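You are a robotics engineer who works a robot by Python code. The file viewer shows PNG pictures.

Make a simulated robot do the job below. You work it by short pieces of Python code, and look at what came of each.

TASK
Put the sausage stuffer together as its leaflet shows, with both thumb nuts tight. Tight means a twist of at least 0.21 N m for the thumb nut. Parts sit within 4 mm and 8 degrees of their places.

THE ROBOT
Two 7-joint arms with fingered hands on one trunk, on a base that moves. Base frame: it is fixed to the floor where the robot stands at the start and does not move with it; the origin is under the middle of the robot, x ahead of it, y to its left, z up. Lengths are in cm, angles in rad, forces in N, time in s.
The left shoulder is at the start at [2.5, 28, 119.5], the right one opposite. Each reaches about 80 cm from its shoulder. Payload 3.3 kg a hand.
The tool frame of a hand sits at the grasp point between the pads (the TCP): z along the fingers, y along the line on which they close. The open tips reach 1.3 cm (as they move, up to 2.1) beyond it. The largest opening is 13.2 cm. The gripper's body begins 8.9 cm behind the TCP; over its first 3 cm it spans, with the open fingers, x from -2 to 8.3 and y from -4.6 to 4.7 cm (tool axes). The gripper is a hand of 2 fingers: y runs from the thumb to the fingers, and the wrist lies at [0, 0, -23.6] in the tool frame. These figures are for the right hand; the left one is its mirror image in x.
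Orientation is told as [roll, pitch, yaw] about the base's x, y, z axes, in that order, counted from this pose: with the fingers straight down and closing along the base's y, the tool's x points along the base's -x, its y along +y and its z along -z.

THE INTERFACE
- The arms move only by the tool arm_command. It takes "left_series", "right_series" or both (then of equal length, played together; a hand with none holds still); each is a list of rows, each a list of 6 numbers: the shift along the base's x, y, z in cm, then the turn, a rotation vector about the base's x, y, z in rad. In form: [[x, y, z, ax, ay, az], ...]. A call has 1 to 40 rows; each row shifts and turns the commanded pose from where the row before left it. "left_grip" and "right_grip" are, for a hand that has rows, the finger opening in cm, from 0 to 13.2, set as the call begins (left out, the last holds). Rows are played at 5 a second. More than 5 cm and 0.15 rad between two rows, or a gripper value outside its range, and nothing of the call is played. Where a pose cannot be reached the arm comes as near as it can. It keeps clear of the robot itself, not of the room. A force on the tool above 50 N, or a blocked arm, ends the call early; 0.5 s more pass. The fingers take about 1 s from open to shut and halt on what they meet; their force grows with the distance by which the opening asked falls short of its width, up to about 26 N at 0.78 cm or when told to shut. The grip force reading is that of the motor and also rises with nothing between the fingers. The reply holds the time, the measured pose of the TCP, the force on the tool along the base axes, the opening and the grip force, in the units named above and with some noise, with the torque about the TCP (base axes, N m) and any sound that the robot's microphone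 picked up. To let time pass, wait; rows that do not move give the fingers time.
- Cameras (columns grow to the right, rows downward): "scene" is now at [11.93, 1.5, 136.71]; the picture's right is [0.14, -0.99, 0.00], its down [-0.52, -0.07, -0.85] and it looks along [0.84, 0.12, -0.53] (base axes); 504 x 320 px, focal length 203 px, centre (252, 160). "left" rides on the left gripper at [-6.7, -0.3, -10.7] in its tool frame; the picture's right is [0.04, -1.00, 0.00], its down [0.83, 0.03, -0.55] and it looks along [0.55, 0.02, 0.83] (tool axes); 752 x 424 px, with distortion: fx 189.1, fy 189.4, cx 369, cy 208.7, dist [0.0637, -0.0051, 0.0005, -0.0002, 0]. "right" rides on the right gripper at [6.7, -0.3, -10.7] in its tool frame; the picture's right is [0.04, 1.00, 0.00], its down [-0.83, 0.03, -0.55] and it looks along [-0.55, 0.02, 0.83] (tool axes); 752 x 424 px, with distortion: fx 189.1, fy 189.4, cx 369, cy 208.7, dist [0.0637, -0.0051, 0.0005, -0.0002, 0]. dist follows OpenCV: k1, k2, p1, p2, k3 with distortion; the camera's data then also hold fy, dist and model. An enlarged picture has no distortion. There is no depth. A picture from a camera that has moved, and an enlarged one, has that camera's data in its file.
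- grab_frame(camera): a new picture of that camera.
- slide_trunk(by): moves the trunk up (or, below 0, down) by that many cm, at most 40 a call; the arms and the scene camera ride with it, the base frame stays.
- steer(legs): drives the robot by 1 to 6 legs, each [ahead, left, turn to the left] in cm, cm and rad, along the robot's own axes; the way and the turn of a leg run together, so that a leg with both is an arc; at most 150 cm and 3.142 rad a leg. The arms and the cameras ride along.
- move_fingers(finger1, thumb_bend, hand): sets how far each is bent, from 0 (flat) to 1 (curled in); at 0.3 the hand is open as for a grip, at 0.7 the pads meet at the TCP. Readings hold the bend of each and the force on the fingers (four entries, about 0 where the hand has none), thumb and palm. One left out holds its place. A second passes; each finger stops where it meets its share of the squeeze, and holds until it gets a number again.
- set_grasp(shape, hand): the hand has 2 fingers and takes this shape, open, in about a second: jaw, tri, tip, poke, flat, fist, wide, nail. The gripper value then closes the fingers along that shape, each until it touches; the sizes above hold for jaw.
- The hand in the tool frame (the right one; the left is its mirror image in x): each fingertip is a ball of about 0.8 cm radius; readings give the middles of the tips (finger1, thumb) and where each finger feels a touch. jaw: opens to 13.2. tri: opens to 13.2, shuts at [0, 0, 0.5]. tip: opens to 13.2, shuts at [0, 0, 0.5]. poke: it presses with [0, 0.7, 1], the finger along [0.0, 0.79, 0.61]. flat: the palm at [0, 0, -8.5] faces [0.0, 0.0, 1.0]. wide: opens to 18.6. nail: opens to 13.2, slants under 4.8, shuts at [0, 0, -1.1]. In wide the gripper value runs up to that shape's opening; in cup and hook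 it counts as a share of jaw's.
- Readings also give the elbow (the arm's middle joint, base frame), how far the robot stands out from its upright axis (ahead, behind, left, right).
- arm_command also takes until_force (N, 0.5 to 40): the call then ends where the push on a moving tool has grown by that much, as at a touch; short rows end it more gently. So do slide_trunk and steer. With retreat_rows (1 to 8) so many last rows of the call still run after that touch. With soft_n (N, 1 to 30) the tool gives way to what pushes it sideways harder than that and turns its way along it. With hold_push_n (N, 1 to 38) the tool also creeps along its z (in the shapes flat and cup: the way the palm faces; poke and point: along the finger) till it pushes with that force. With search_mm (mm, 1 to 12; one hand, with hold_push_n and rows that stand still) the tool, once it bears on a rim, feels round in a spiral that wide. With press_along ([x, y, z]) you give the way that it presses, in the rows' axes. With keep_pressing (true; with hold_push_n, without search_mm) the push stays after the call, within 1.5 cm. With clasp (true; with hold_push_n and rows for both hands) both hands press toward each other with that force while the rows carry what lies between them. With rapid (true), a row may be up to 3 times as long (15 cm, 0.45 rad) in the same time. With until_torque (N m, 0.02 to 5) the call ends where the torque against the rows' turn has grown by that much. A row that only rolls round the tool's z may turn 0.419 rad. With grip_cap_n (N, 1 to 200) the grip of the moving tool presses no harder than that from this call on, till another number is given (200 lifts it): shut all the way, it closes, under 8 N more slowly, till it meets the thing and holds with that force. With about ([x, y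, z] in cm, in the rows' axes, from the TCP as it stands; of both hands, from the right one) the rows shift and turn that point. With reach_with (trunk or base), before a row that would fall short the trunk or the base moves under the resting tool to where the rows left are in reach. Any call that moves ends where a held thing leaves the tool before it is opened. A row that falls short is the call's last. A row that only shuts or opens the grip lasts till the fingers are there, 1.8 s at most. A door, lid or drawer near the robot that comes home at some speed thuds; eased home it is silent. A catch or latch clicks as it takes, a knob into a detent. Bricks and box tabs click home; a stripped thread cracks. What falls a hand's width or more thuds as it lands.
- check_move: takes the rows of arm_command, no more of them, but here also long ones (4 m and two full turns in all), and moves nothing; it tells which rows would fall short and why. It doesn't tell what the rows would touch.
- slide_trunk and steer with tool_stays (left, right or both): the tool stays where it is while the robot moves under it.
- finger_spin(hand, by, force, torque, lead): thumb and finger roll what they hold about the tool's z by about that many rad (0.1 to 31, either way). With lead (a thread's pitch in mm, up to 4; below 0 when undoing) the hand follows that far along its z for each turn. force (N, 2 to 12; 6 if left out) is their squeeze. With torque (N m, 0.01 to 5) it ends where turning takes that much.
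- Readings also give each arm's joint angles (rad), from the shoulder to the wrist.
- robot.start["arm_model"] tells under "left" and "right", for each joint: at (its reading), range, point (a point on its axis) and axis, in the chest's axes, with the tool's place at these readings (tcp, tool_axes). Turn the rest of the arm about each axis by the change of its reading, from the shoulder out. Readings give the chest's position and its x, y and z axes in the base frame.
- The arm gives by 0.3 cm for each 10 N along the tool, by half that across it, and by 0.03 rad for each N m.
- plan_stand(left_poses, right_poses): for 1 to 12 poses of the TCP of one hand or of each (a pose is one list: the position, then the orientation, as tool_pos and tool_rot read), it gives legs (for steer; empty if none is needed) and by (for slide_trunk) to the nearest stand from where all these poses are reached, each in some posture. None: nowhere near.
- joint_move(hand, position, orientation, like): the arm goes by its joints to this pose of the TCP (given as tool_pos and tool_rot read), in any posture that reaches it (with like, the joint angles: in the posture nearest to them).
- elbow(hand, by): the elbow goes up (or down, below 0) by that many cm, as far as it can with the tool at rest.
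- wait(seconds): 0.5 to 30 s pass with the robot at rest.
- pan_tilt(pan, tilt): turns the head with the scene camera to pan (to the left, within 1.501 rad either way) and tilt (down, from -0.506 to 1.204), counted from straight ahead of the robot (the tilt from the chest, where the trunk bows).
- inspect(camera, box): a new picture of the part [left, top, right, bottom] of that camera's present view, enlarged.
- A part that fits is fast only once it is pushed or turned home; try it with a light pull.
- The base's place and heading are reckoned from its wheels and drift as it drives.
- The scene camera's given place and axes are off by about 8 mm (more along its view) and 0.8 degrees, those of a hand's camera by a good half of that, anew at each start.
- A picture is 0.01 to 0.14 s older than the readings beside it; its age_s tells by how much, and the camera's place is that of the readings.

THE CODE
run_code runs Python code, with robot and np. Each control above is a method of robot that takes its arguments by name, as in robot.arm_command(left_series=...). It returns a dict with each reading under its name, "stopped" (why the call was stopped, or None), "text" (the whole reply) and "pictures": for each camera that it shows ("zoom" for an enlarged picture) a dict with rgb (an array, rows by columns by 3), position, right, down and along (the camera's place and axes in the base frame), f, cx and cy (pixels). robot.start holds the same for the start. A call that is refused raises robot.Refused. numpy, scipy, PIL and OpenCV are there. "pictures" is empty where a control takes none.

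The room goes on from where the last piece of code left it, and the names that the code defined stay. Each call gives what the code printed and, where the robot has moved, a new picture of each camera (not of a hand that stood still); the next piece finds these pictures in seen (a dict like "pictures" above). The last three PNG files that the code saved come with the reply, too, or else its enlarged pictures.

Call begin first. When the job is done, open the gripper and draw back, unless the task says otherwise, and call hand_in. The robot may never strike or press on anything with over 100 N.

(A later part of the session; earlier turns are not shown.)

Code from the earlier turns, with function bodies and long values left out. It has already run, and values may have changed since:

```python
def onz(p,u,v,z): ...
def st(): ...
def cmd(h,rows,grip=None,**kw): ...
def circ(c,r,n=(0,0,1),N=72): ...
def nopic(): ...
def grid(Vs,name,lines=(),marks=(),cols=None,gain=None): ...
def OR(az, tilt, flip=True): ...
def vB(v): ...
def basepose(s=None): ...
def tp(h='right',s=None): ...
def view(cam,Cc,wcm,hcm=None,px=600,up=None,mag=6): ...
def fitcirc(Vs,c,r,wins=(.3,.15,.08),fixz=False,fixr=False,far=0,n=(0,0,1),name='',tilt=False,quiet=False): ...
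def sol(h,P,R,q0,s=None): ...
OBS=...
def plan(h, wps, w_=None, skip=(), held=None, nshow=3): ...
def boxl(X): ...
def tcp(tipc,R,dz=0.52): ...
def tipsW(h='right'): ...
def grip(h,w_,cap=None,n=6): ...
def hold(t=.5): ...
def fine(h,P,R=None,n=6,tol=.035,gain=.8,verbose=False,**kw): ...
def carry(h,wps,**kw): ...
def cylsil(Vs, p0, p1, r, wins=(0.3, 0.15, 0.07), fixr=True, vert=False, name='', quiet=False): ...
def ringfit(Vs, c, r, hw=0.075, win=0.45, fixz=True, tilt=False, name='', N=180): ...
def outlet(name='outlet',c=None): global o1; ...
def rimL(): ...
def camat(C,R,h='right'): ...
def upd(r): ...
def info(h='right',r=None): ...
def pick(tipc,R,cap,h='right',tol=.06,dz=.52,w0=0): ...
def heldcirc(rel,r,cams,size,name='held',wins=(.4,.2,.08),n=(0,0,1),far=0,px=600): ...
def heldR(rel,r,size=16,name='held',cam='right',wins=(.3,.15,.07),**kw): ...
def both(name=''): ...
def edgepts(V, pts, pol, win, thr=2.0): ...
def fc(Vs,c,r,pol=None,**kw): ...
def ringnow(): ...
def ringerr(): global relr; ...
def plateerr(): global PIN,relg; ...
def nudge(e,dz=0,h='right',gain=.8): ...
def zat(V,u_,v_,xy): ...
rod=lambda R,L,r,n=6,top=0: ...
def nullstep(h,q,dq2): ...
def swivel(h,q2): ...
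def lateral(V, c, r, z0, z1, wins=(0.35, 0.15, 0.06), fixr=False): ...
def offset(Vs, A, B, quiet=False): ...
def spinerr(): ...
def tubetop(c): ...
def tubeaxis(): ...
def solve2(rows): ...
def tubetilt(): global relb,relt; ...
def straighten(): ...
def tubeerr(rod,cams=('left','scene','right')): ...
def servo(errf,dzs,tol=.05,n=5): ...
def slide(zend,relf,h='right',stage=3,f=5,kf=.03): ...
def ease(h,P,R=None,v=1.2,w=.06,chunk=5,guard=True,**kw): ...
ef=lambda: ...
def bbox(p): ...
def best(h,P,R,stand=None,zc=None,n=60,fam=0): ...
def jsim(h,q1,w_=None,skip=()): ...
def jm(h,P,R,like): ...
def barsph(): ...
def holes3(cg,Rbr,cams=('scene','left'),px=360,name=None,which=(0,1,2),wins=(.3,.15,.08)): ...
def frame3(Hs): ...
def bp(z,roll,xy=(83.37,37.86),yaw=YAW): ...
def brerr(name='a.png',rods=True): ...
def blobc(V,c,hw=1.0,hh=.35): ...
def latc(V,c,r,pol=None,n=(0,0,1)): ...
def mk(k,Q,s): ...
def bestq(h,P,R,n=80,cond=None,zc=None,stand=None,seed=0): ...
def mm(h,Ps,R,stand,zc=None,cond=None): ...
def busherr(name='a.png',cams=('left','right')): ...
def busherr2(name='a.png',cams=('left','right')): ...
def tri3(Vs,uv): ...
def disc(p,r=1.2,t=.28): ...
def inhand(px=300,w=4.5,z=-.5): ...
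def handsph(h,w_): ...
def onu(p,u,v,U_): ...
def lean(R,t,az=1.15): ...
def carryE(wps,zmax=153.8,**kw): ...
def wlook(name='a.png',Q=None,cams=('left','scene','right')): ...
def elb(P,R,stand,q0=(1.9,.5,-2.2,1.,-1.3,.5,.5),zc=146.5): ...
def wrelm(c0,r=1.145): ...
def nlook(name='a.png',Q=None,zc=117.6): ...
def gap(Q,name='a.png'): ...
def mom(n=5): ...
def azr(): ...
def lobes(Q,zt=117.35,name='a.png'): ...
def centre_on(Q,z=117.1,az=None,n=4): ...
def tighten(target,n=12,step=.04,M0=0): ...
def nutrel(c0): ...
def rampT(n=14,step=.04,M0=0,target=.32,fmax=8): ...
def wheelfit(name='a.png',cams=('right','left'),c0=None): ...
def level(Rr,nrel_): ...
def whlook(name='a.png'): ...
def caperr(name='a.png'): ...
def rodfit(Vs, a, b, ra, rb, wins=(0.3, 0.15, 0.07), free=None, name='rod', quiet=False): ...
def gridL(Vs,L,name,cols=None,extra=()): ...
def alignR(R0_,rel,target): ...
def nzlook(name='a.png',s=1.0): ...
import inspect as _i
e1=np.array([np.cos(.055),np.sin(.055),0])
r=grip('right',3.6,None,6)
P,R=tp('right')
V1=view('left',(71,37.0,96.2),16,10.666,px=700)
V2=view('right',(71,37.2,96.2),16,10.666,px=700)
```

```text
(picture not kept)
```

```python
VR=[view(c,(70.3,27.15,93.4),5,5,px=400) for c in ('left','right','scene')]
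VL=[view(c,(69.4,47.2,93.4),5,5,px=400) for c in ('left','right','scene')]
a=cylsil(VR,(70.3,27.15,92.4),(70.3,27.15,94.1),.47,vert=True,fixr=False,name='pegR')
b=cylsil(VL,(69.4,47.2,92.4),(69.4,47.2,94.1),.85,vert=True,fixr=False,name='pegL')
grid(VR+VL,'a.png',lines=[circ((*a[0][:2],91.88),a[2]),circ((*a[0][:2],94.3),a[2]),circ((*b[0][:2],91.88),b[2]),circ((*b[0][:2],94.3),b[2])],cols=3);nopic()
```

```text
pegR       [70.39 27.27 92.4 ] [70.39 27.27 94.1 ] r 0.450 med 0.003 n 60
pegL       [69.4  47.36 92.4 ] [69.4  47.36 94.1 ] r 0.844 med 0.005 n 56
at 2125 s; pictures: a.png, none.png
```

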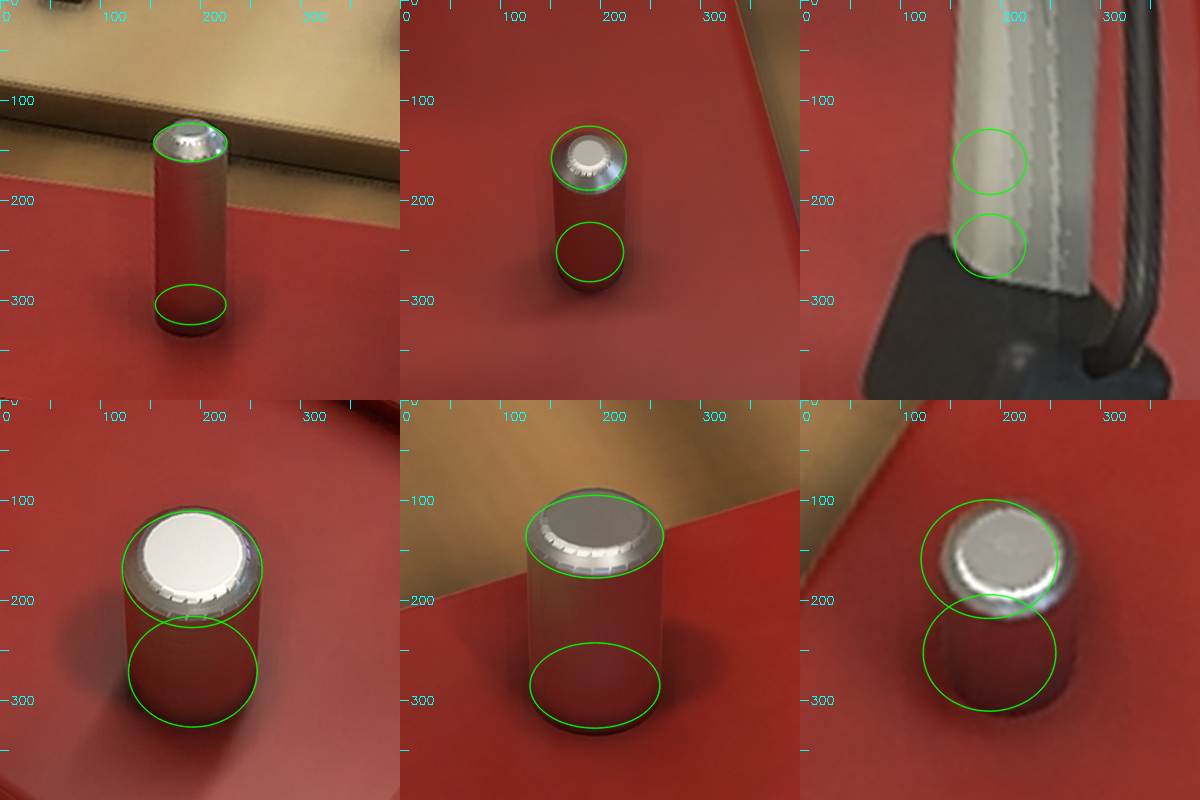

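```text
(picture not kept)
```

```python
PEGR=np.array([70.39,27.27]);PEGL=np.array([69.4,47.36])
S0=tuple(basepose())
for nm_,c,zs,azs in [('small',(74.5,-28.1),(99.5,106),(-1.1,-.85,-.6,-.35)),('big',(76.2,-22),(99.5,106),(-.85,-.6,-.35)),('pegR',PEGR,(100.5,106),(0,.3,.6,.9)),('pegL',PEGL,(100.5,106,112),(.7,1.0,1.3,1.55))]:
    for tl in (.6,.8,1.0):
        s=''
        for az in azs:
            R=OR(az,tl,False);m,q=mm('right',[np.r_[c,z] for z in zs],R,S0)
            s+=' | az %.2f m %.2f %s'%(az,m,np.round(q,1).tolist() if q is not None else None)
        print(nm_,tl,s)
```

```text
small 0.6  | az -1.10 m 0.64 [0.2, 1.7, -1.1, 1.9, -0.8, -0.7, 1.8] | az -0.85 m 0.58 [1.0, 1.8, -1.9, 1.9, -0.5, -0.7, 1.3] | az -0.60 m 0.57 [-0.3, 1.9, -1.2, 1.9, 0.2, -0.6, 1.1] | az -0.35 m 0.64 [-0.3, 1.9, -1.4, 1.9, 0.5, -0.5, 0.8]
small 0.8  | az -1.10 m 0.37 [0.6, 1.6, -1.5, 1.9, -1.1, -1.0, 2.0] | az -0.85 m 0.52 [0.4, 1.7, -1.5, 2.0, -0.3, -1.0, 1.4] | az -0.60 m 0.55 [-0.3, 1.8, -1.3, 2.0, 0.5, -0.9, 0.9] | az -0.35 m 0.62 [-0.0, 1.7, -1.7, 1.9, 0.8, -0.7, 0.5]
small 1.0  | az -1.10 m -1.00 [1.4, 0.3, 2.6, 1.9, -0.7, -0.6, 3.0] | az -0.85 m 0.56 [-0.4, 1.6, -1.0, 2.0, 0.4, -1.3, 0.9] | az -0.60 m 0.30 [-0.5, 1.5, -1.2, 1.9, 1.2, -1.1, 0.3] | az -0.35 m 0.18 [-0.5, 1.5, -1.3, 1.8, 1.3, -0.8, 0.2]
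big 0.6  | az -0.85 m 0.51 [0.8, 1.7, -1.6, 2.0, -0.9, -0.8, 1.6] | az -0.60 m 0.47 [0.9, 1.8, -1.8, 2.0, -0.4, -0.8, 1.1] | az -0.35 m 0.49 [-0.3, 1.9, -1.2, 2.0, 0.3, -0.6, 0.8]
big 0.8  | az -0.85 m 0.49 [-0.6, 0.5, 0.2, 2.0, 1.0, -1.3, -1.0] | az -0.60 m 0.43 [-0.3, 1.7, -1.1, 2.1, 0.3, -1.1, 0.9] | az -0.35 m 0.50 [-0.3, 1.7, -1.3, 2.0, 0.8, -0.8, 0.4]
big 1.0  | az -0.85 m -1.00 [1.4, 0.1, 2.6, 2.0, -0.9, -0.7, 3.0] | az -0.60 m 0.37 [-0.8, 0.4, 0.3, 2.0, 0.7, -0.8, -0.9] | az -0.35 m 0.17 [-0.6, 1.4, -1.1, 1.9, 1.3, -0.9, -0.1]
pegR 0.6  | az 0.00 m -1.00 [1.8, -0.4, 2.6, 2.5, -0.1, -0.4, 3.0] | az 0.30 m -1.00 [1.6, -0.4, 2.6, 2.5, -0.5, -0.6, 3.0] | az 0.60 m 0.23 [1.3, 0.5, -1.9, 2.1, -1.2, -1.1, 1.5] | az 0.90 m 0.37 [0.5, 0.7, -0.9, 2.1, -1.1, -1.0, 0.2]
pegR 0.8  | az 0.00 m -1.00 [1.7, -0.4, 2.6, 2.5, -0.3, -0.3, 3.0] | az 0.30 m -1.00 [-0.3, -0.4, 0.0, 2.0, 0.6, -0.6, 3.0] | az 0.60 m 0.36 [0.0, 0.4, -1.0, 2.2, 1.1, -1.1, -1.7] | az 0.90 m 0.33 [-0.3, 0.2, -0.1, 2.2, -0.5, -1.0, -1.1]
pegR 1.0  | az 0.00 m -1.00 [-0.3, -0.4, 0.0, 1.7, 0.6, 0.1, 3.0] | az 0.30 m -1.00 [-0.4, -0.4, 0.2, 1.9, 0.1, -0.3, 3.0] | az 0.60 m 0.43 [-0.1, 0.5, -1.1, 2.1, 1.0, -0.7, -1.5] | az 0.90 m 0.40 [0.4, 0.9, -1.6, 2.1, 0.7, -0.7, -0.9]
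pegL 0.6  | az 0.70 m -1.00 [0.9, -0.4, -2.6, 0.0, 1.5, 2.0, 3.0] | az 1.00 m 0.44 [1.4, 0.1, -1.7, 1.6, -1.0, -0.6, 0.8] | az 1.30 m 0.60 [1.4, 0.3, -1.7, 1.6, -0.9, -0.5, 0.4] | az 1.55 m 0.63 [1.0, 0.2, -1.5, 1.2, -0.7, -0.3, -0.4]
pegL 0.8  | az 0.70 m -1.00 [1.2, -0.4, -2.3, 0.0, 1.5, 2.0, 3.0] | az 1.00 m 0.66 [0.8, 0.3, -1.5, 1.5, -0.1, -0.9, -0.3] | az 1.30 m 0.74 [0.8, 0.3, -1.5, 1.4, -0.3, -0.5, -0.4] | az 1.55 m 0.75 [0.9, 0.3, -1.5, 1.3, -0.4, -0.2, -0.5]
pegL 1.0  | az 0.70 m -1.00 [-0.1, -0.4, 0.2, 1.7, 0.2, -0.6, 3.0] | az 1.00 m 0.67 [0.7, 0.3, -1.7, 1.4, 0.4, -0.7, -0.6] | az 1.30 m 0.72 [0.5, 0.3, -0.8, 1.8, -0.5, -0.7, -0.8] | az 1.55 m 0.80 [0.8, 0.4, -1.6, 1.3, -0.1, -0.1, -0.6]
at 2125 s; pictures: none, as the robot has not moved
```

```python
TL=.75
Rp=OR(-.7,TL,False)
wps=[((67,27,108),OR(.9,.65,False)),((69,12,112),OR(.4,.65,False)),((70,-5,113),OR(-.1,.65,False)),((69,-20,110),OR(-.6,.7,False)),(np.array([74.5,-28.1,99.5])-Rp[:,2]*7,Rp)]
plan('right',wps,w_=3.6)
```

```text
-> [ 67.  27. 108.] margin 0.20 [ 0.9  0.8 -1.4  2.3 -1.  -1.1  0.6] noz3-tip 6.2; noz4-tip 6.3; noz2-tip 6.4
 -> [ 69.  12. 112.] margin -1.00 [ 0.4  1.3 -1.3  2.5  0.1 -1.4 -0.1] shelf-elbow -1.1; bridge0-tip 11.8; cyl-tip 12.1
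 -> [ 70.  -5. 113.] margin -1.00 [ 0.6  1.7 -1.3  2.5 -1.1 -1.2  1.5] shelf-elbow 13.1; nozB-tip 17.2; bridge0-tip 18.4
 -> [ 69. -20. 110.] margin -1.00 [ 0.8  1.5 -1.7  2.4 -1.5 -1.3  2.7] nozB-tip 8.8; nozS-tip 10.8; shelf-elbow 13.8
 -> [ 70.85 -25.03 104.62] margin -1.00 [ 2.   2.5 -2.6  2.1  0.1 -1.  -0. ] nozB-tip 2.7; nozS-tip 4.5; shelf-elbow 10.5
  check: right hand would fall short: row 6, 7, 8, 9, 10, 11, 12, 13, 14, 15 (row 6: joint 3, 4 at its end (1 is at the shoulder); short by 3.3 cm and 0.105 rad; another posture of the arm reaches the last pose; with reach_with the robot looks for a place from which the rows are in reach)
at 2125 s; pictures: scene
```

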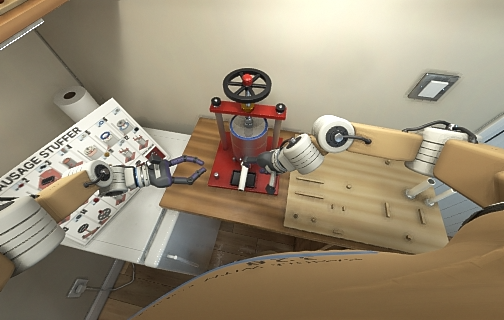

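```python
wps=[((72,24,104),OR(.9,.6,False)),((80,12,103),OR(.5,.55,False)),((83,-3,104),OR(0,.55,False)),((78,-15,107),OR(-.45,.55,False)),((73,-24,107),OR(-.7,.6,False)),(np.array([74.5,-28.1,99.5])-Rp[:,2]*6,Rp)]
plan('right',wps,w_=3.6)
```

```text
-> [ 72.  24. 104.] margin 0.39 [ 0.6  0.9 -1.2  2.1 -0.7 -0.9  0. ] noz3-tip 6.0; noz4-tip 6.0; nozcol-tip 6.2
 -> [ 80.  12. 103.] margin 0.39 [ 0.4  1.1 -1.   2.  -0.7 -0.8  0.2] bridge0-tip 8.1; pegR-tip 8.2; nutR-tip 8.8
 -> [ 83.  -3. 104.] margin 0.47 [ 0.3  1.4 -0.9  2.  -0.6 -0.8  0.6] table-tip 11.0; bridge0-j2 12.3; nutR-j2 12.9
 -> [ 78. -15. 107.] margin 0.38 [ 0.1  1.7 -1.   2.1 -0.6 -0.8  1.2] nozB-tip 5.0; nozS-j2 10.4; shelf-elbow 12.0
 -> [ 73. -24. 107.] margin 0.37 [ 0.1  1.9 -1.3  2.1 -0.2 -0.8  1.3] nozB-tip 4.0; nozS-tip 5.1; shelf-elbow 10.9
 -> [ 71.37 -25.47 103.89] margin 0.40 [-0.1  1.7 -1.4  2.1  0.4 -1.1  0.9] nozB-tip 2.0; nozS-tip 3.6; nozBc-tip 10.9
  check: every row is in reach
at 2125 s; pictures: scene
```

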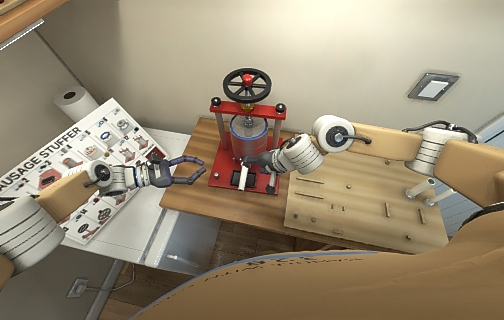

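```python
WP_OUT=wps
ok=carryE(wps[:5],v=2.5,w=.12)
print(ok)
VS1=[view(c,(75.3,-25,96.5),14,14,px=500) for c in ('right','scene')]
if ok is not False: ok=carryE(wps[5:],v=1.5)
VS2=[view('right',(75.3,-25,96.5),14,14,px=500)]
grid(VS1+VS2,'a.png');nopic()
```

```text
elbow [ 55.78 -23.93 151.39]
r P [ 73.23 -24.05 107.03] az 2.445 tilt 0.599 yr 0.001 F [ 0.2 -1.3 -0.1] M [-0.01 -0.01 -0.04] w 3.60 g 0.2 q [ 0.4  1.9 -1.5  2.1 -0.3 -0.8  1.2]
True
elbow [ 57.41 -23.59 146.29]
r P [ 71.27 -25.45 103.71] az 2.446 tilt 0.750 yr 0.004 F [ 0.8 -0.  -0.4] M [-0.03  0.    0.02] w 3.60 g 0.1 q [ 0.3  1.7 -1.7  2.1  0.4 -1.   0.9]
at 2148 s; pictures: scene, right, a.png, none.png
```

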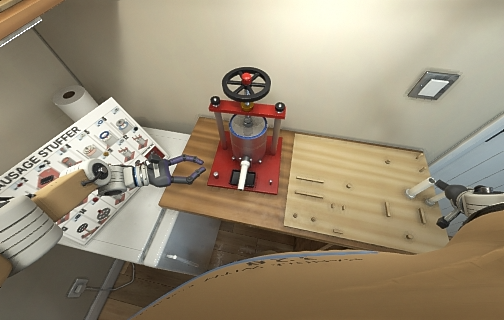

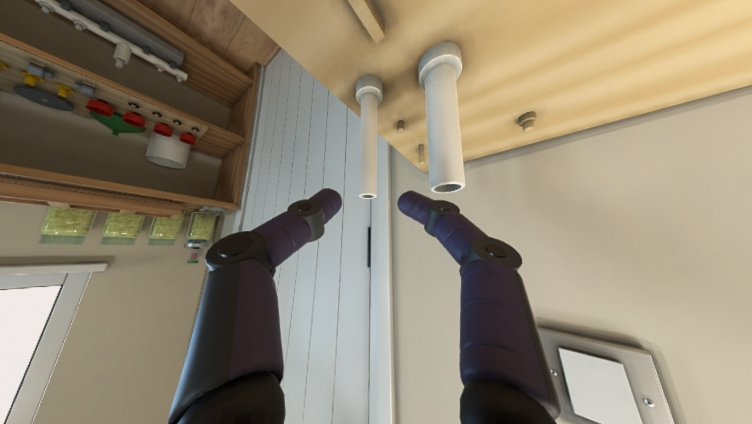

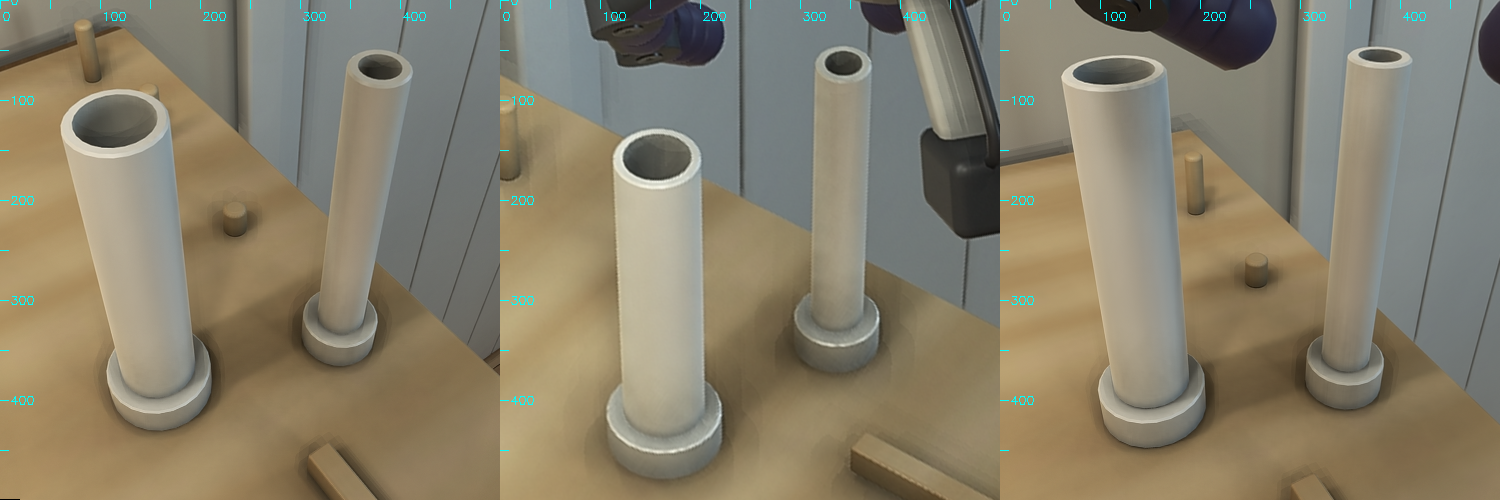

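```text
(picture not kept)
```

```python
Vs=[VS1[0],VS2[0],VS1[1]]
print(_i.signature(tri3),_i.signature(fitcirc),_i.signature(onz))
def ray(V,u,v):
    d=V['along']+V['right']*(u-V['cx'])/V['f']+V['down']*(v-V['cy'])/V['f'];return d/np.linalg.norm(d)
def triang(obs):
    A=np.zeros((3,3));b=np.zeros(3)
    for V,u,v in obs:
        d=ray(V,u,v);M=np.eye(3)-np.outer(d,d);A+=M;b+=M@V['position']
    return np.linalg.solve(A,b)
ts=triang([(Vs[0],379.5,68),(Vs[1],379.5,57),(Vs[2],343,63)]);tb=triang([(Vs[0],116,121),(Vs[1],114,71),(Vs[2],157,157)])
print(ts,tb,triang([(Vs[0],379.5,68),(Vs[1],379.5,57)]),triang([(Vs[0],116,121),(Vs[1],114,71)]))
fs=fc(Vs[:2],ts,.55,None);fb=fc(Vs[:2],tb,.95,None);print(fs,fb)
a=cylsil(Vs,(*ts[:2],93),(*ts[:2],101),.75,vert=True,fixr=False,name='small')
b=cylsil(Vs,(*tb[:2],93),(*tb[:2],101),1.2,vert=True,fixr=False,name='big')
L=[circ((*a[0][:2],101.7),a[2]),circ((*a[0][:2],90.8),1.2),circ((*b[0][:2],101.7),b[2]),circ((*b[0][:2],90.8),1.6)]
grid(Vs,'a.png',lines=L);nopic()
```

```text
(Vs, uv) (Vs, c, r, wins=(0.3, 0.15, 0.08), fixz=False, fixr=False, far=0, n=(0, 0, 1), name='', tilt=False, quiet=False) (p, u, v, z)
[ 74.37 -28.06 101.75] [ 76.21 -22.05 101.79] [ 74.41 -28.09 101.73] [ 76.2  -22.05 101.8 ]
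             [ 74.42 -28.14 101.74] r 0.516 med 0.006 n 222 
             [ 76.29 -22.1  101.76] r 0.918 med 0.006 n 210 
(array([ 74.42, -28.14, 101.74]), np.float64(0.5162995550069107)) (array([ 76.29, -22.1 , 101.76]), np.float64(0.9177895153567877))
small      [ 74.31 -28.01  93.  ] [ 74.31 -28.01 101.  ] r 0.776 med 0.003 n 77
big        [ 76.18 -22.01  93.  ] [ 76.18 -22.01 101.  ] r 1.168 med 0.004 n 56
at 2148 s; pictures: a.png, none.png
```

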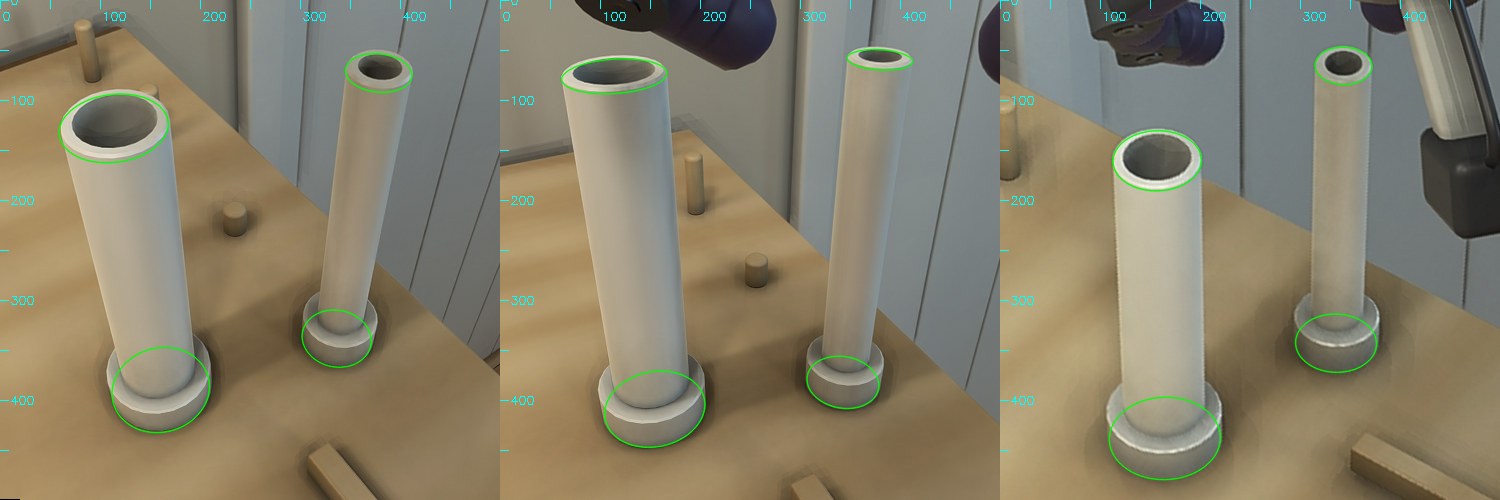

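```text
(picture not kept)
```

```python
NS=np.array([74.38,-28.08]);NB=np.array([76.22,-22.05])
OBS['nozB']=(*NB,1.2,101.8);OBS['nozS']=(*NS,.78,101.8)
ZG=99.2
g=tcp(np.r_[NS,ZG],Rp,.47)
plan('right',[(g-Rp[:,2]*3,Rp),(g,Rp)],w_=3.6,nshow=4)
carry('right',[(g-Rp[:,2]*3,Rp)],v=1.0)
e=fine('right',g,Rp,n=4,tol=.05,gain=.7,until_force=3);print(e);info();print(tipsW(),tipsW().mean(0))
Va=view('right',np.r_[NS,97],13,13,px=600);Vb=view('scene',np.r_[NS,97],13,13,px=600)
a=cylsil([Va,Vb]+Vs[:2],(*NS,93),(*NS,97.5),.76,vert=True,name='small')
grid([Va,Vb],'a.png',lines=[circ((*NS,ZG),.76),circ((*NS,101.75),.76)],marks=[tipsW().mean(0)]);nopic()
```

```text
-> [ 72.57 -26.56 101.74] margin 0.51 [ 0.   1.6 -1.5  1.9  0.3 -1.   1. ] nozB-j2 0.3; nozS-tip 1.7; nozBc-tip 8.7; nozSc-tip 8.8
 -> [ 74.13 -27.87  99.54] margin 0.61 [-0.1  1.6 -1.3  1.8  0.2 -0.9  1. ] nozB-mid -0.8; nozS-tip 1.0; nozSc-tip 6.5; nozBc-tip 6.8
  check: every row is in reach
r P [ 72.66 -26.48 101.88] az 2.433 tilt 0.760 yr -0.001 F [-0.1  0.4  0.5] M [ 0.02 -0.05  0.01] w 3.60 g 0.1 q [ 0.3  1.6 -1.7  2.   0.3 -1.   1. ]
[-0.03 -0.01  0.04]
r P [ 74.16 -27.86  99.5 ] az 2.441 tilt 0.747 yr 0.001 F [-0.3  0.2  0.2] M [ 0.01 -0.    0.02] w 3.60 g 0.0 q [ 0.3  1.6 -1.7  1.8  0.2 -0.9  1. ]
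[[ 76.11 -26.1   99.07]
 [ 72.7  -30.07  99.12]] [ 74.4  -28.08  99.09]
small      [ 74.23 -27.93  93.  ] [ 74.23 -27.93  97.5 ] r 0.760 med 0.007 n 62
at 2153 s; pictures: scene, right, a.png, none.png
```

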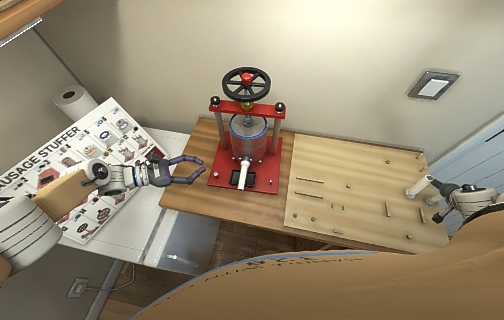

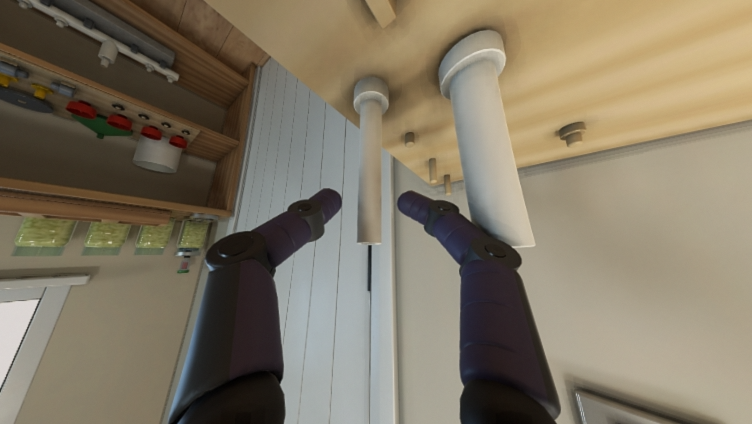

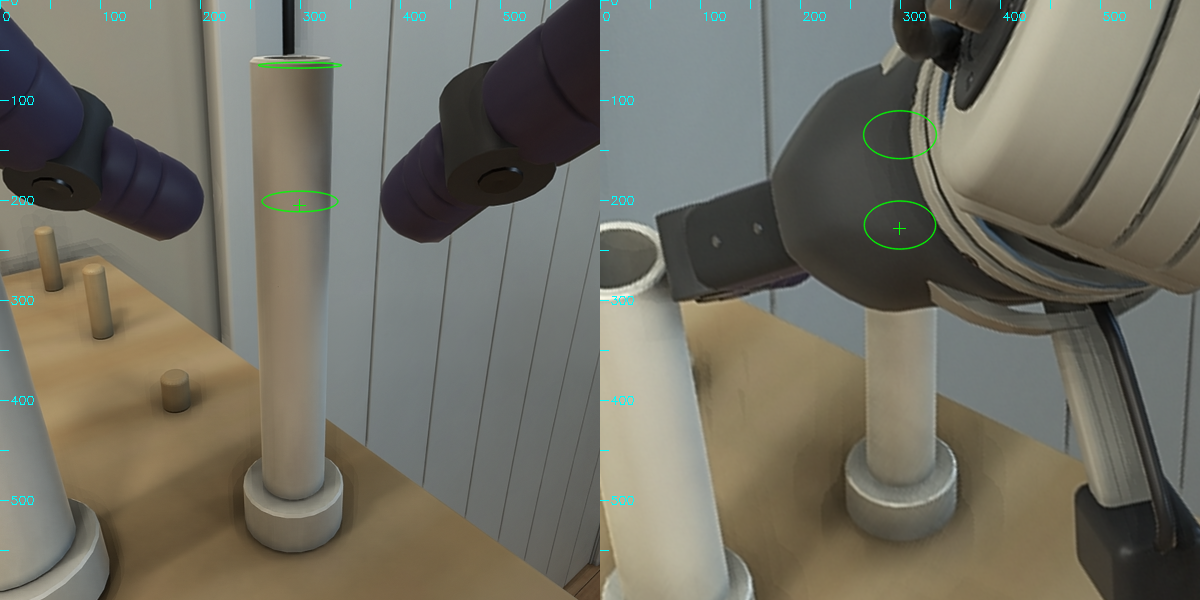

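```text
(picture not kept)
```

```python
Vc=view('right',np.r_[NB,96.5],15,15,px=600);Vd=view('scene',np.r_[NB,96.5],14,14,px=600)
grid([Vc,Vd],'a.png',lines=[circ((*NB,101.76),1.16),circ((*NB,90.8),1.6)]);nopic()
print(st()['right_finger forces'],st()['right_touch'])
```

```text
[0.6, 0.0, 0.0, 0.1, 0.0, 0.0] [[-0.18, 5.47, -2.96], None]
at 2153 s; pictures: a.png, none.png
```

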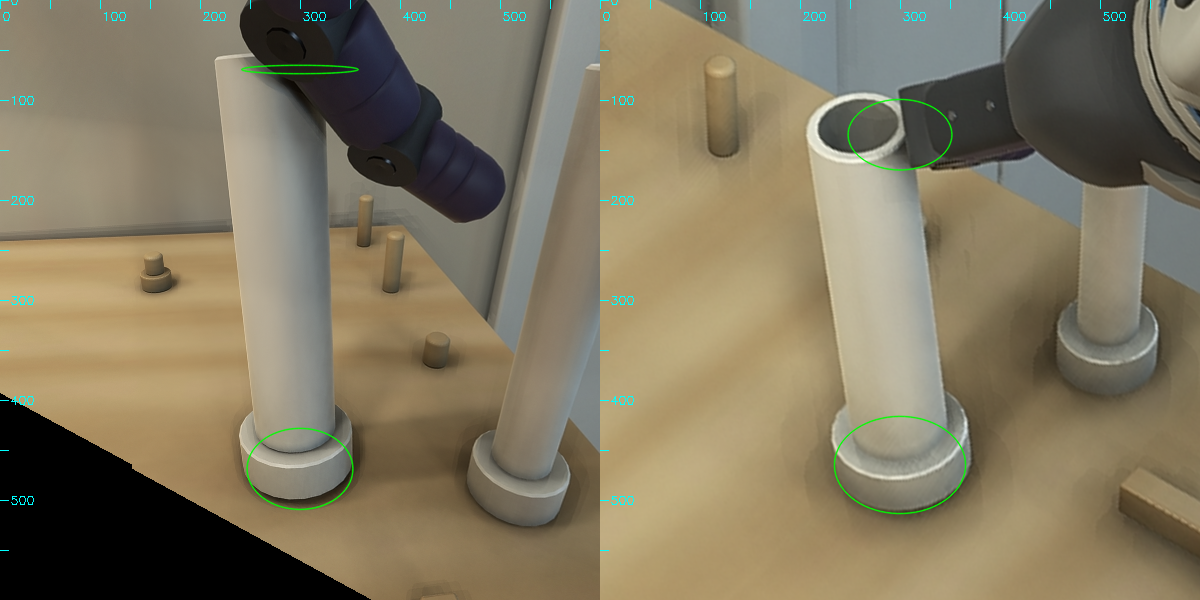

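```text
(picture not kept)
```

```python
P,R=tp('right')
r=cmd('right',[np.r_[vB(-R[:,2]*.2),0,0,0]]*15+[[0]*6]*3);info();print(r['right_finger forces'],r['right_touch'],r['text'][:200])
Vc=view('right',np.r_[NB,96.5],15,15,px=600);Vd=view('scene',np.r_[NB,96.5],14,14,px=600)
grid([Vc,Vd],'a.png',lines=[circ((*NB,101.76),1.16),circ((*NB,90.8),1.6)]);nopic()
ZG=99.9
for az in (-.35,-.15):
    R=OR(az,TL,False);g=tcp(np.r_[NS,ZG],R,.47)
    plan('right',[(g-R[:,2]*4,R),(g,R),(g+[0,0,4],R)],w_=3.0,nshow=3)
```

```text
r P [ 72.58 -26.55 101.74] az 2.441 tilt 0.747 yr 0.001 F [-1.2 -0.4  0.3] M [ 0.    0.   -0.03] w 3.60 g 0.1 q [ 0.3  1.6 -1.7  1.9  0.3 -1.   1. ]
Traceback (most recent call last):
  File "code281", line 2, in <module>
    r=cmd('right',[np.r_[vB(-R[:,2]*.2),0,0,0]]*15+[[0]*6]*3);info();print(r['right_finger forces'],r['right_touch'],r['text'][:200])
                                                                                                    ~^^^^^^^^^^^^^^^
KeyError: 'right_touch'
at 2157 s; pictures: scene, right
```

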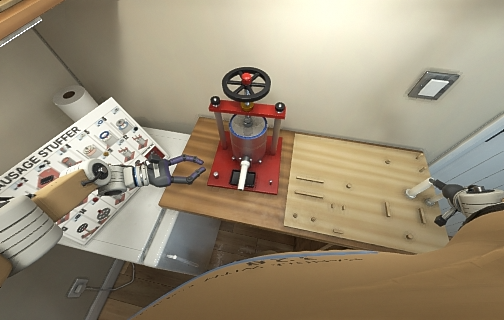

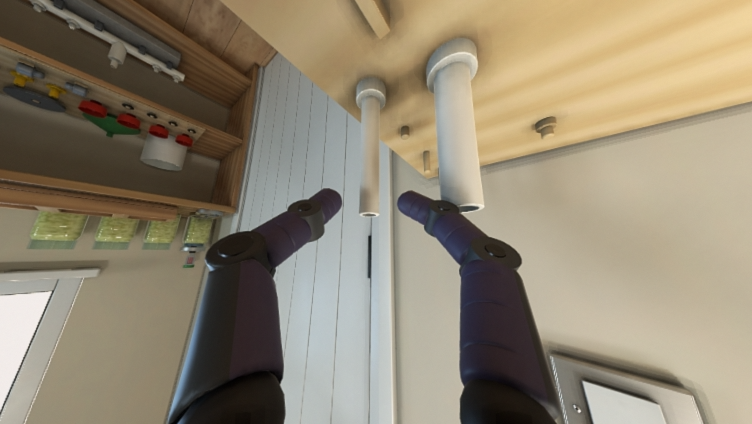

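```python
Vc=view('right',np.r_[NB,96.5],15,15,px=600);Vd=view('scene',np.r_[NB,96.5],14,14,px=600)
grid([Vc,Vd],'a.png',lines=[circ((*NB,101.76),1.16),circ((*NB,90.8),1.6)]);nopic()
ZG=99.9
for az in (-.35,-.15):
    R=OR(az,TL,False);g=tcp(np.r_[NS,ZG],R,.47)
    plan('right',[(g-R[:,2]*4,R),(g,R),(g+[0,0,4],R)],w_=3.0,nshow=3)
```

```text
-> [ 71.52 -27.04 103.17] margin 0.54 [-0.3  1.6 -1.5  1.9  0.9 -0.7  0.5] nozB-j2 1.0; nozS-tip 1.5; nozSc-tip 9.1
 -> [ 74.08 -27.97 100.24] margin 0.60 [-0.2  1.6 -1.5  1.7  0.7 -0.6  0.6] nozS-tip 0.7; nozB-j2 0.7; nozSc-tip 7.1
 -> [ 74.08 -27.97 104.24] margin 0.66 [-0.2  1.7 -1.5  1.8  0.8 -0.6  0.6] nozS-tip 0.7; nozB-j2 0.8; nozSc-tip 8.5
  check: every row is in reach
 -> [ 71.37 -27.62 103.17] margin 0.41 [-0.3  1.6 -1.6  1.7  1.1 -0.5  0.4] nozB-j2 0.9; nozS-tip 1.5; nozSc-tip 9.0
 -> [ 74.06 -28.03 100.24] margin 0.47 [-0.3  1.6 -1.5  1.6  0.9 -0.5  0.5] nozS-tip 0.7; nozB-j2 1.2; nozSc-tip 7.1
 -> [ 74.06 -28.03 104.24] margin 0.53 [-0.3  1.7 -1.6  1.7  0.9 -0.5  0.5] nozS-tip 0.7; nozB-j2 1.3; nozSc-tip 8.5
  check: every row is in reach
at 2157 s; pictures: scene, a.png, none.png
```

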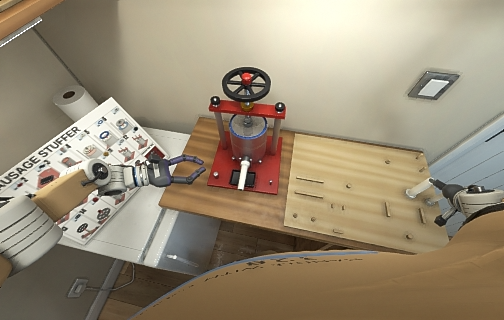

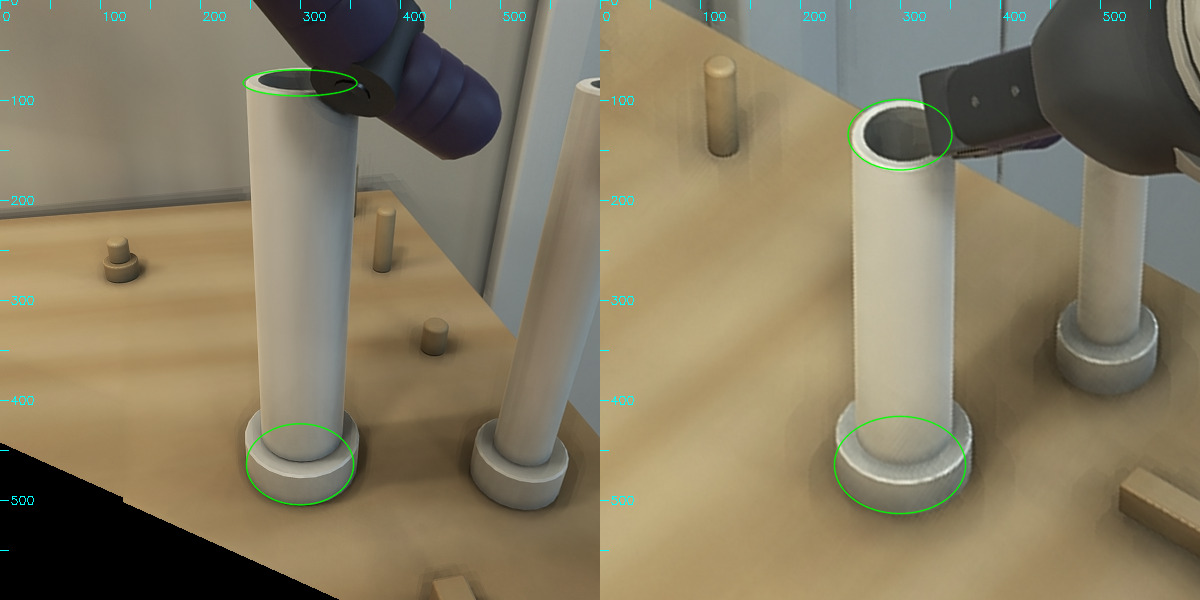

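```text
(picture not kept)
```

```python
P,R=tp('right')
grip('right',3.0,None,4)
carry('right',[(P-R[:,2]*2,R)],v=.8)
Rp=OR(-.15,TL,False);g=tcp(np.r_[NS,ZG],Rp,.47)
carry('right',[(g-Rp[:,2]*5,Rp)],v=1.0)
Ve=view('right',np.r_[NS,97],13,13,px=600)
a=cylsil([Ve,Va,VS2[0]],(*NS,93),(*NS,101),.76,vert=True,name='small')
NS=a[0][:2].copy();g=tcp(np.r_[NS,ZG],Rp,.47)
carry('right',[(g-Rp[:,2]*1,Rp)],v=.6)
e=fine('right',g,Rp,n=4,tol=.05,gain=.7,until_force=3);print(e);info();print(tipsW(),tipsW().mean(0),st().get('right_touch'))
Vf=view('right',np.r_[NS,97],13,13,px=600);Vb=view('scene',(75.3,-25,96.5),14,14,px=600)
a=cylsil([Ve,Vf,Va,VS2[0]],(*NS,93),(*NS,101),.76,vert=True,name='small')
grid([Vf,Vb],'a.png',lines=[circ((*NS,ZG),.76),circ((*NS,101.75),.76),circ((*NB,101.76),1.16)],marks=[tipsW().mean(0)]);nopic()
```

```text
r P [ 71.49 -25.57 103.18] az 2.441 tilt 0.747 yr 0.001 F [0.8 0.3 0.1] M [ 0.04 -0.03  0.02] w 2.92 g 0.0 q [ 0.3  1.7 -1.7  2.   0.4 -1.   0.9]
r P [ 70.85 -27.61 103.74] az 2.996 tilt 0.751 yr 0.002 F [-0.4  0.3  0.5] M [ 0.   -0.05 -0.01] w 2.92 g 0.1 q [ 0.   1.6 -2.   1.8  1.1 -0.5  0.4]
code68:13: RuntimeWarning: invalid value encountered in sqrt
  return P+x[4]*(sg*n*np.sqrt(1-k*k)-d*k)
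small      [ 74.25 -27.95  93.  ] [ 74.25 -27.95 101.  ] r 0.760 med 0.008 n 49
r P [ 73.22 -27.68 101.03] az 2.989 tilt 0.751 yr 0.003 F [-0.9 -0.4 -0.1] M [-0.01  0.01  0.  ] w 2.92 g 0.1 q [ 0.   1.6 -1.9  1.6  0.9 -0.5  0.4]
[ 0.03 -0.14 -0.13]
r P [ 73.9  -27.76 100.37] az 2.994 tilt 0.758 yr -0.006 F [ 0.7 -0.3  0.2] M [0. 0. 0.] w 2.92 g 0.1 q [ 0.1  1.5 -1.9  1.6  0.9 -0.5  0.5]
[[ 74.58 -25.57  99.99]
 [ 73.87 -30.02  99.99]] [ 74.22 -27.8   99.99] None
small      [ 74.23 -27.94  93.  ] [ 74.23 -27.94 101.  ] r 0.760 med 0.012 n 77
at 2169 s; pictures: scene, right, a.png, none.png
```

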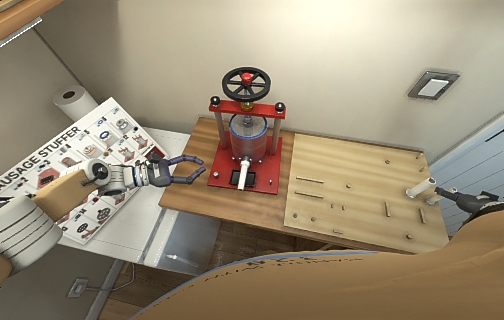

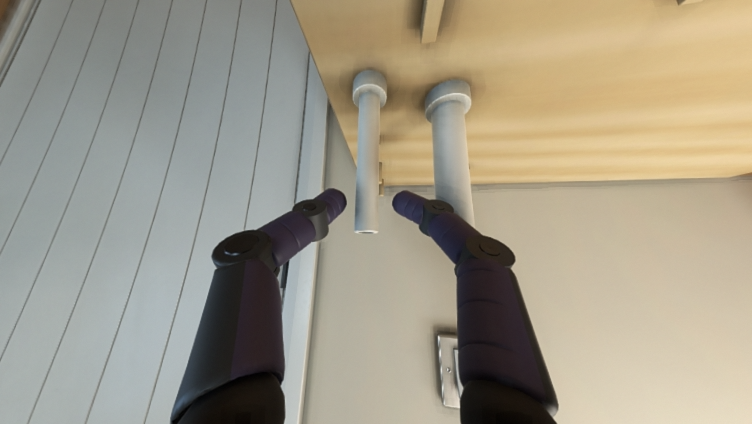

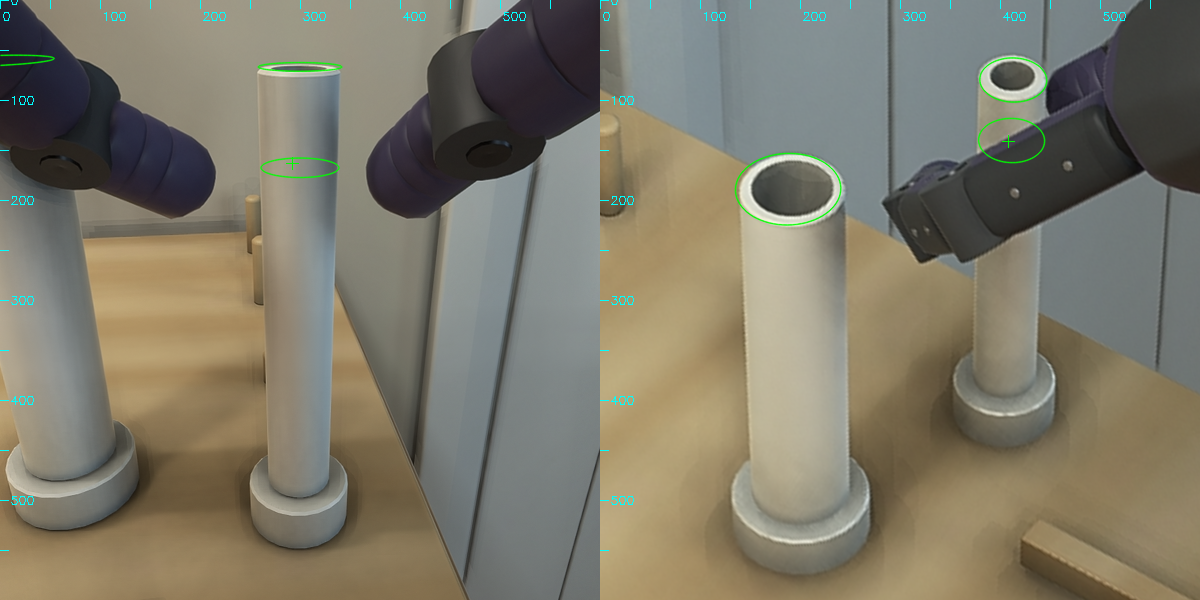

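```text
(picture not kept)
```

```python
e=NS-tipsW().mean(0)[:2];nudge(e,gain=.8);print(tipsW().mean(0))
r=grip('right',0,12,10);info();print(r['right_finger forces'],r.get('right_touch'),r['right_fingertips'])
Pg,Rg=tp('right')
r=cmd('right',[[0,0,.25,0,0,0]]*4+[[0]*6]*2,until_force=5);info();print(r['stopped'],r['right_finger forces'],r.get('right_touch'))
hold(5);info();print(st().get('right_touch'))
Vf=view('right',np.r_[NS,97.5],14,14,px=600);Vb=view('scene',np.r_[NS,97.5],14,14,px=600)
grid([Vf,Vb],'a.png',lines=[circ((*NS,91.8),1.2),circ((*NS,102.75),.76)]);nopic()
```

```text
[ 74.3  -28.    99.93]
r P [ 73.91 -27.84 100.25] az 2.996 tilt 0.758 yr -0.004 F [ 0.7 -0.1  0.5] M [ 0.01  0.04 -0.01] w 1.15 g 11.7 q [ 0.1  1.5 -1.9  1.6  0.9 -0.5  0.5]
[10.3, 0.0, 0.1, 0.1, 10.2, 0.0] [[0.0, 0.83, 0.57], [-0.11, -0.71, 0.49]] [[0.04, 1.34, 0.42], [0.0, -1.31, 0.41]]
r P [ 74.03 -27.83 101.24] az 2.995 tilt 0.758 yr -0.004 F [-0.1 -0.4 -0.3] M [0.   0.   0.02] w 1.15 g 12.0 q [ 0.1  1.6 -1.9  1.6  0.9 -0.5  0.5]
None [10.3, 0.0, 0.0, 0.0, 10.3, 0.1] [[-0.01, 0.79, 0.47], [-0.09, -0.66, 0.51]]
r P [ 74.02 -27.84 101.23] az 2.992 tilt 0.757 yr -0.006 F [ 0.3 -0.   0.1] M [-0.01 -0.02  0.02] w 1.15 g 11.6 q [ 0.1  1.6 -1.9  1.6  0.9 -0.5  0.5]
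[[0.03, 0.75, 0.54], [-0.13, -0.69, 0.51]]
at 2179 s; pictures: scene, right, a.png, none.png
```

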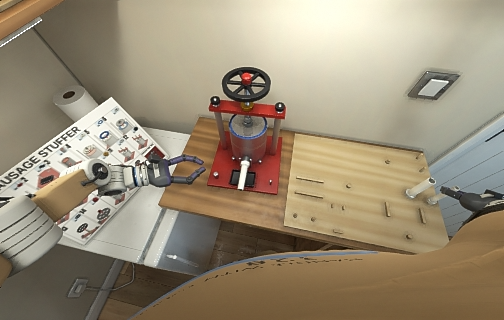

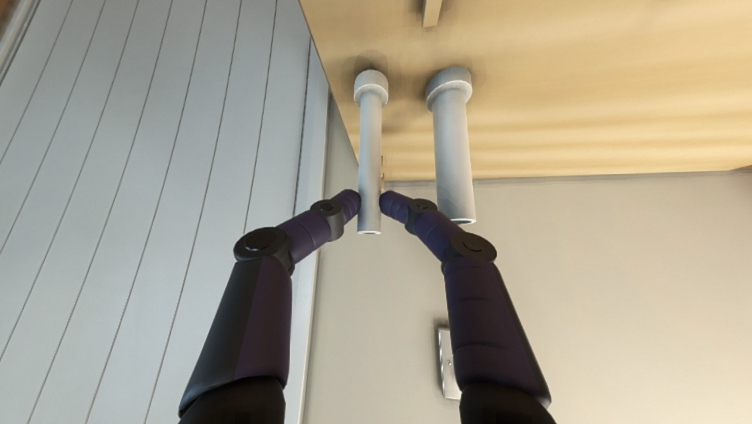

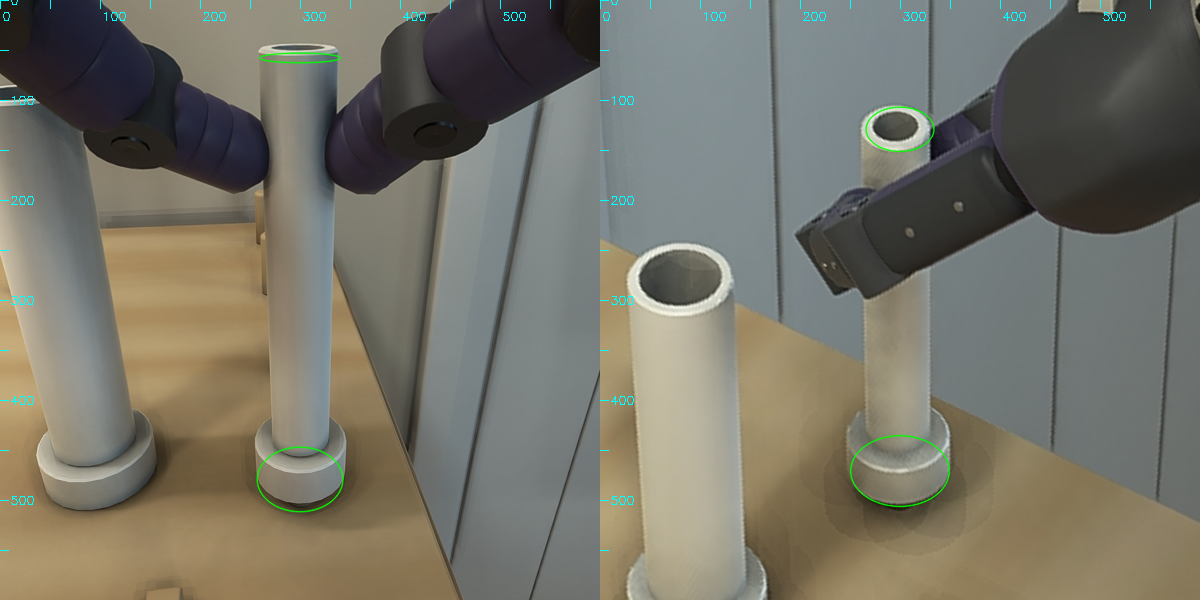

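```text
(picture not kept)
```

```python
relB=Rg.T@(np.r_[NS,90.8]-Pg);relN=Rg.T@np.array([0,0,1.]);print(relB,relN)
r=cmd('right',[[0,0,.3,0,0,0]]*12+[[0]*6]*2,until_force=4);info();print(r['stopped'],r.get('right_touch'))
held=[(relB+relN*1.0,1.3),(relB+relN*3.5,.8),(relB+relN*6,.8),(relB+relN*10.3,.8)]
for k in ('nozS','nozSc'): OBS.pop(k,None)
RR=OR(.9,TL,False)
gR=np.r_[PEGR,96.2]-RR@relB;print(gR)
wps=[((74,-27.8,113),OR(-.3,TL,False)),((80,-17,112),OR(-.3,TL,False)),((86,-6,107),OR(-.05,TL,False)),((84,8,106),OR(.45,TL,False)),((76,19,106),OR(.8,TL,False)),(gR,RR)]
plan('right',wps,held=held)
Vf=view('right',np.r_[NS,99],20,20,px=600);Vb=view('scene',np.r_[NS,99],20,20,px=600)
P,R=tp('right');grid([Vf,Vb],'a.png',lines=[circ(P+R@relB,1.2),circ(P+R@(relB+relN*10.95),.76)]);nopic()
```

```text
[ 6.25 -0.02  7.1 ] [-0.69 -0.   -0.73]
r P [ 73.95 -27.86 105.13] az 2.992 tilt 0.757 yr -0.006 F [-0.3 -0.1 -0.6] M [-0.    0.05 -0.03] w 1.15 g 12.0 q [ 0.1  1.7 -1.9  1.8  0.9 -0.4  0.4]
None [[0.02, 0.77, 0.54], [-0.07, -0.77, 0.45]]
[ 70.21  27.07 105.65]
 -> [ 74.  -27.8 113. ] margin 0.44 [-0.2  2.  -1.7  2.1  0.8 -0.5  0.6] nozB-HELD 3.7; table-HELD 5.8; stick6-HELD 6.3
 -> [ 80. -17. 112.] margin 0.29 [ 0.   1.9 -1.2  2.2  0.1 -0.9  0.7] nozB-HELD 0.9; shelf-elbow 9.9; nozBc-HELD 10.6
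 -> [ 86.  -6. 107.] margin 0.30 [ 0.2  1.5 -0.9  2.  -0.1 -0.9  0.5] nozB-HELD 5.4; table-HELD 6.4; wall-HELD 9.4
 -> [ 84.   8. 106.] margin 0.45 [ 0.2  1.3 -0.9  2.  -0.1 -0.7 -0. ] table-HELD 5.4; wall-HELD 9.6; bridge0-j1 14.5
 -> [ 76.  19. 106.] margin 0.34 [ 0.2  1.1 -0.9  2.2 -0.2 -0.8 -0.3] table-HELD 5.4; bridge0-HELD 8.1; pegR-HELD 8.5
 -> [ 70.21  27.07 105.65] margin 0.32 [ 0.2  0.8 -0.9  2.2 -0.2 -1.  -0.5] pegR-HELD 1.2; table-HELD 4.0; tray-HELD 6.6
  check: every row is in reach
at 2182 s; pictures: scene, right, a.png, none.png
```

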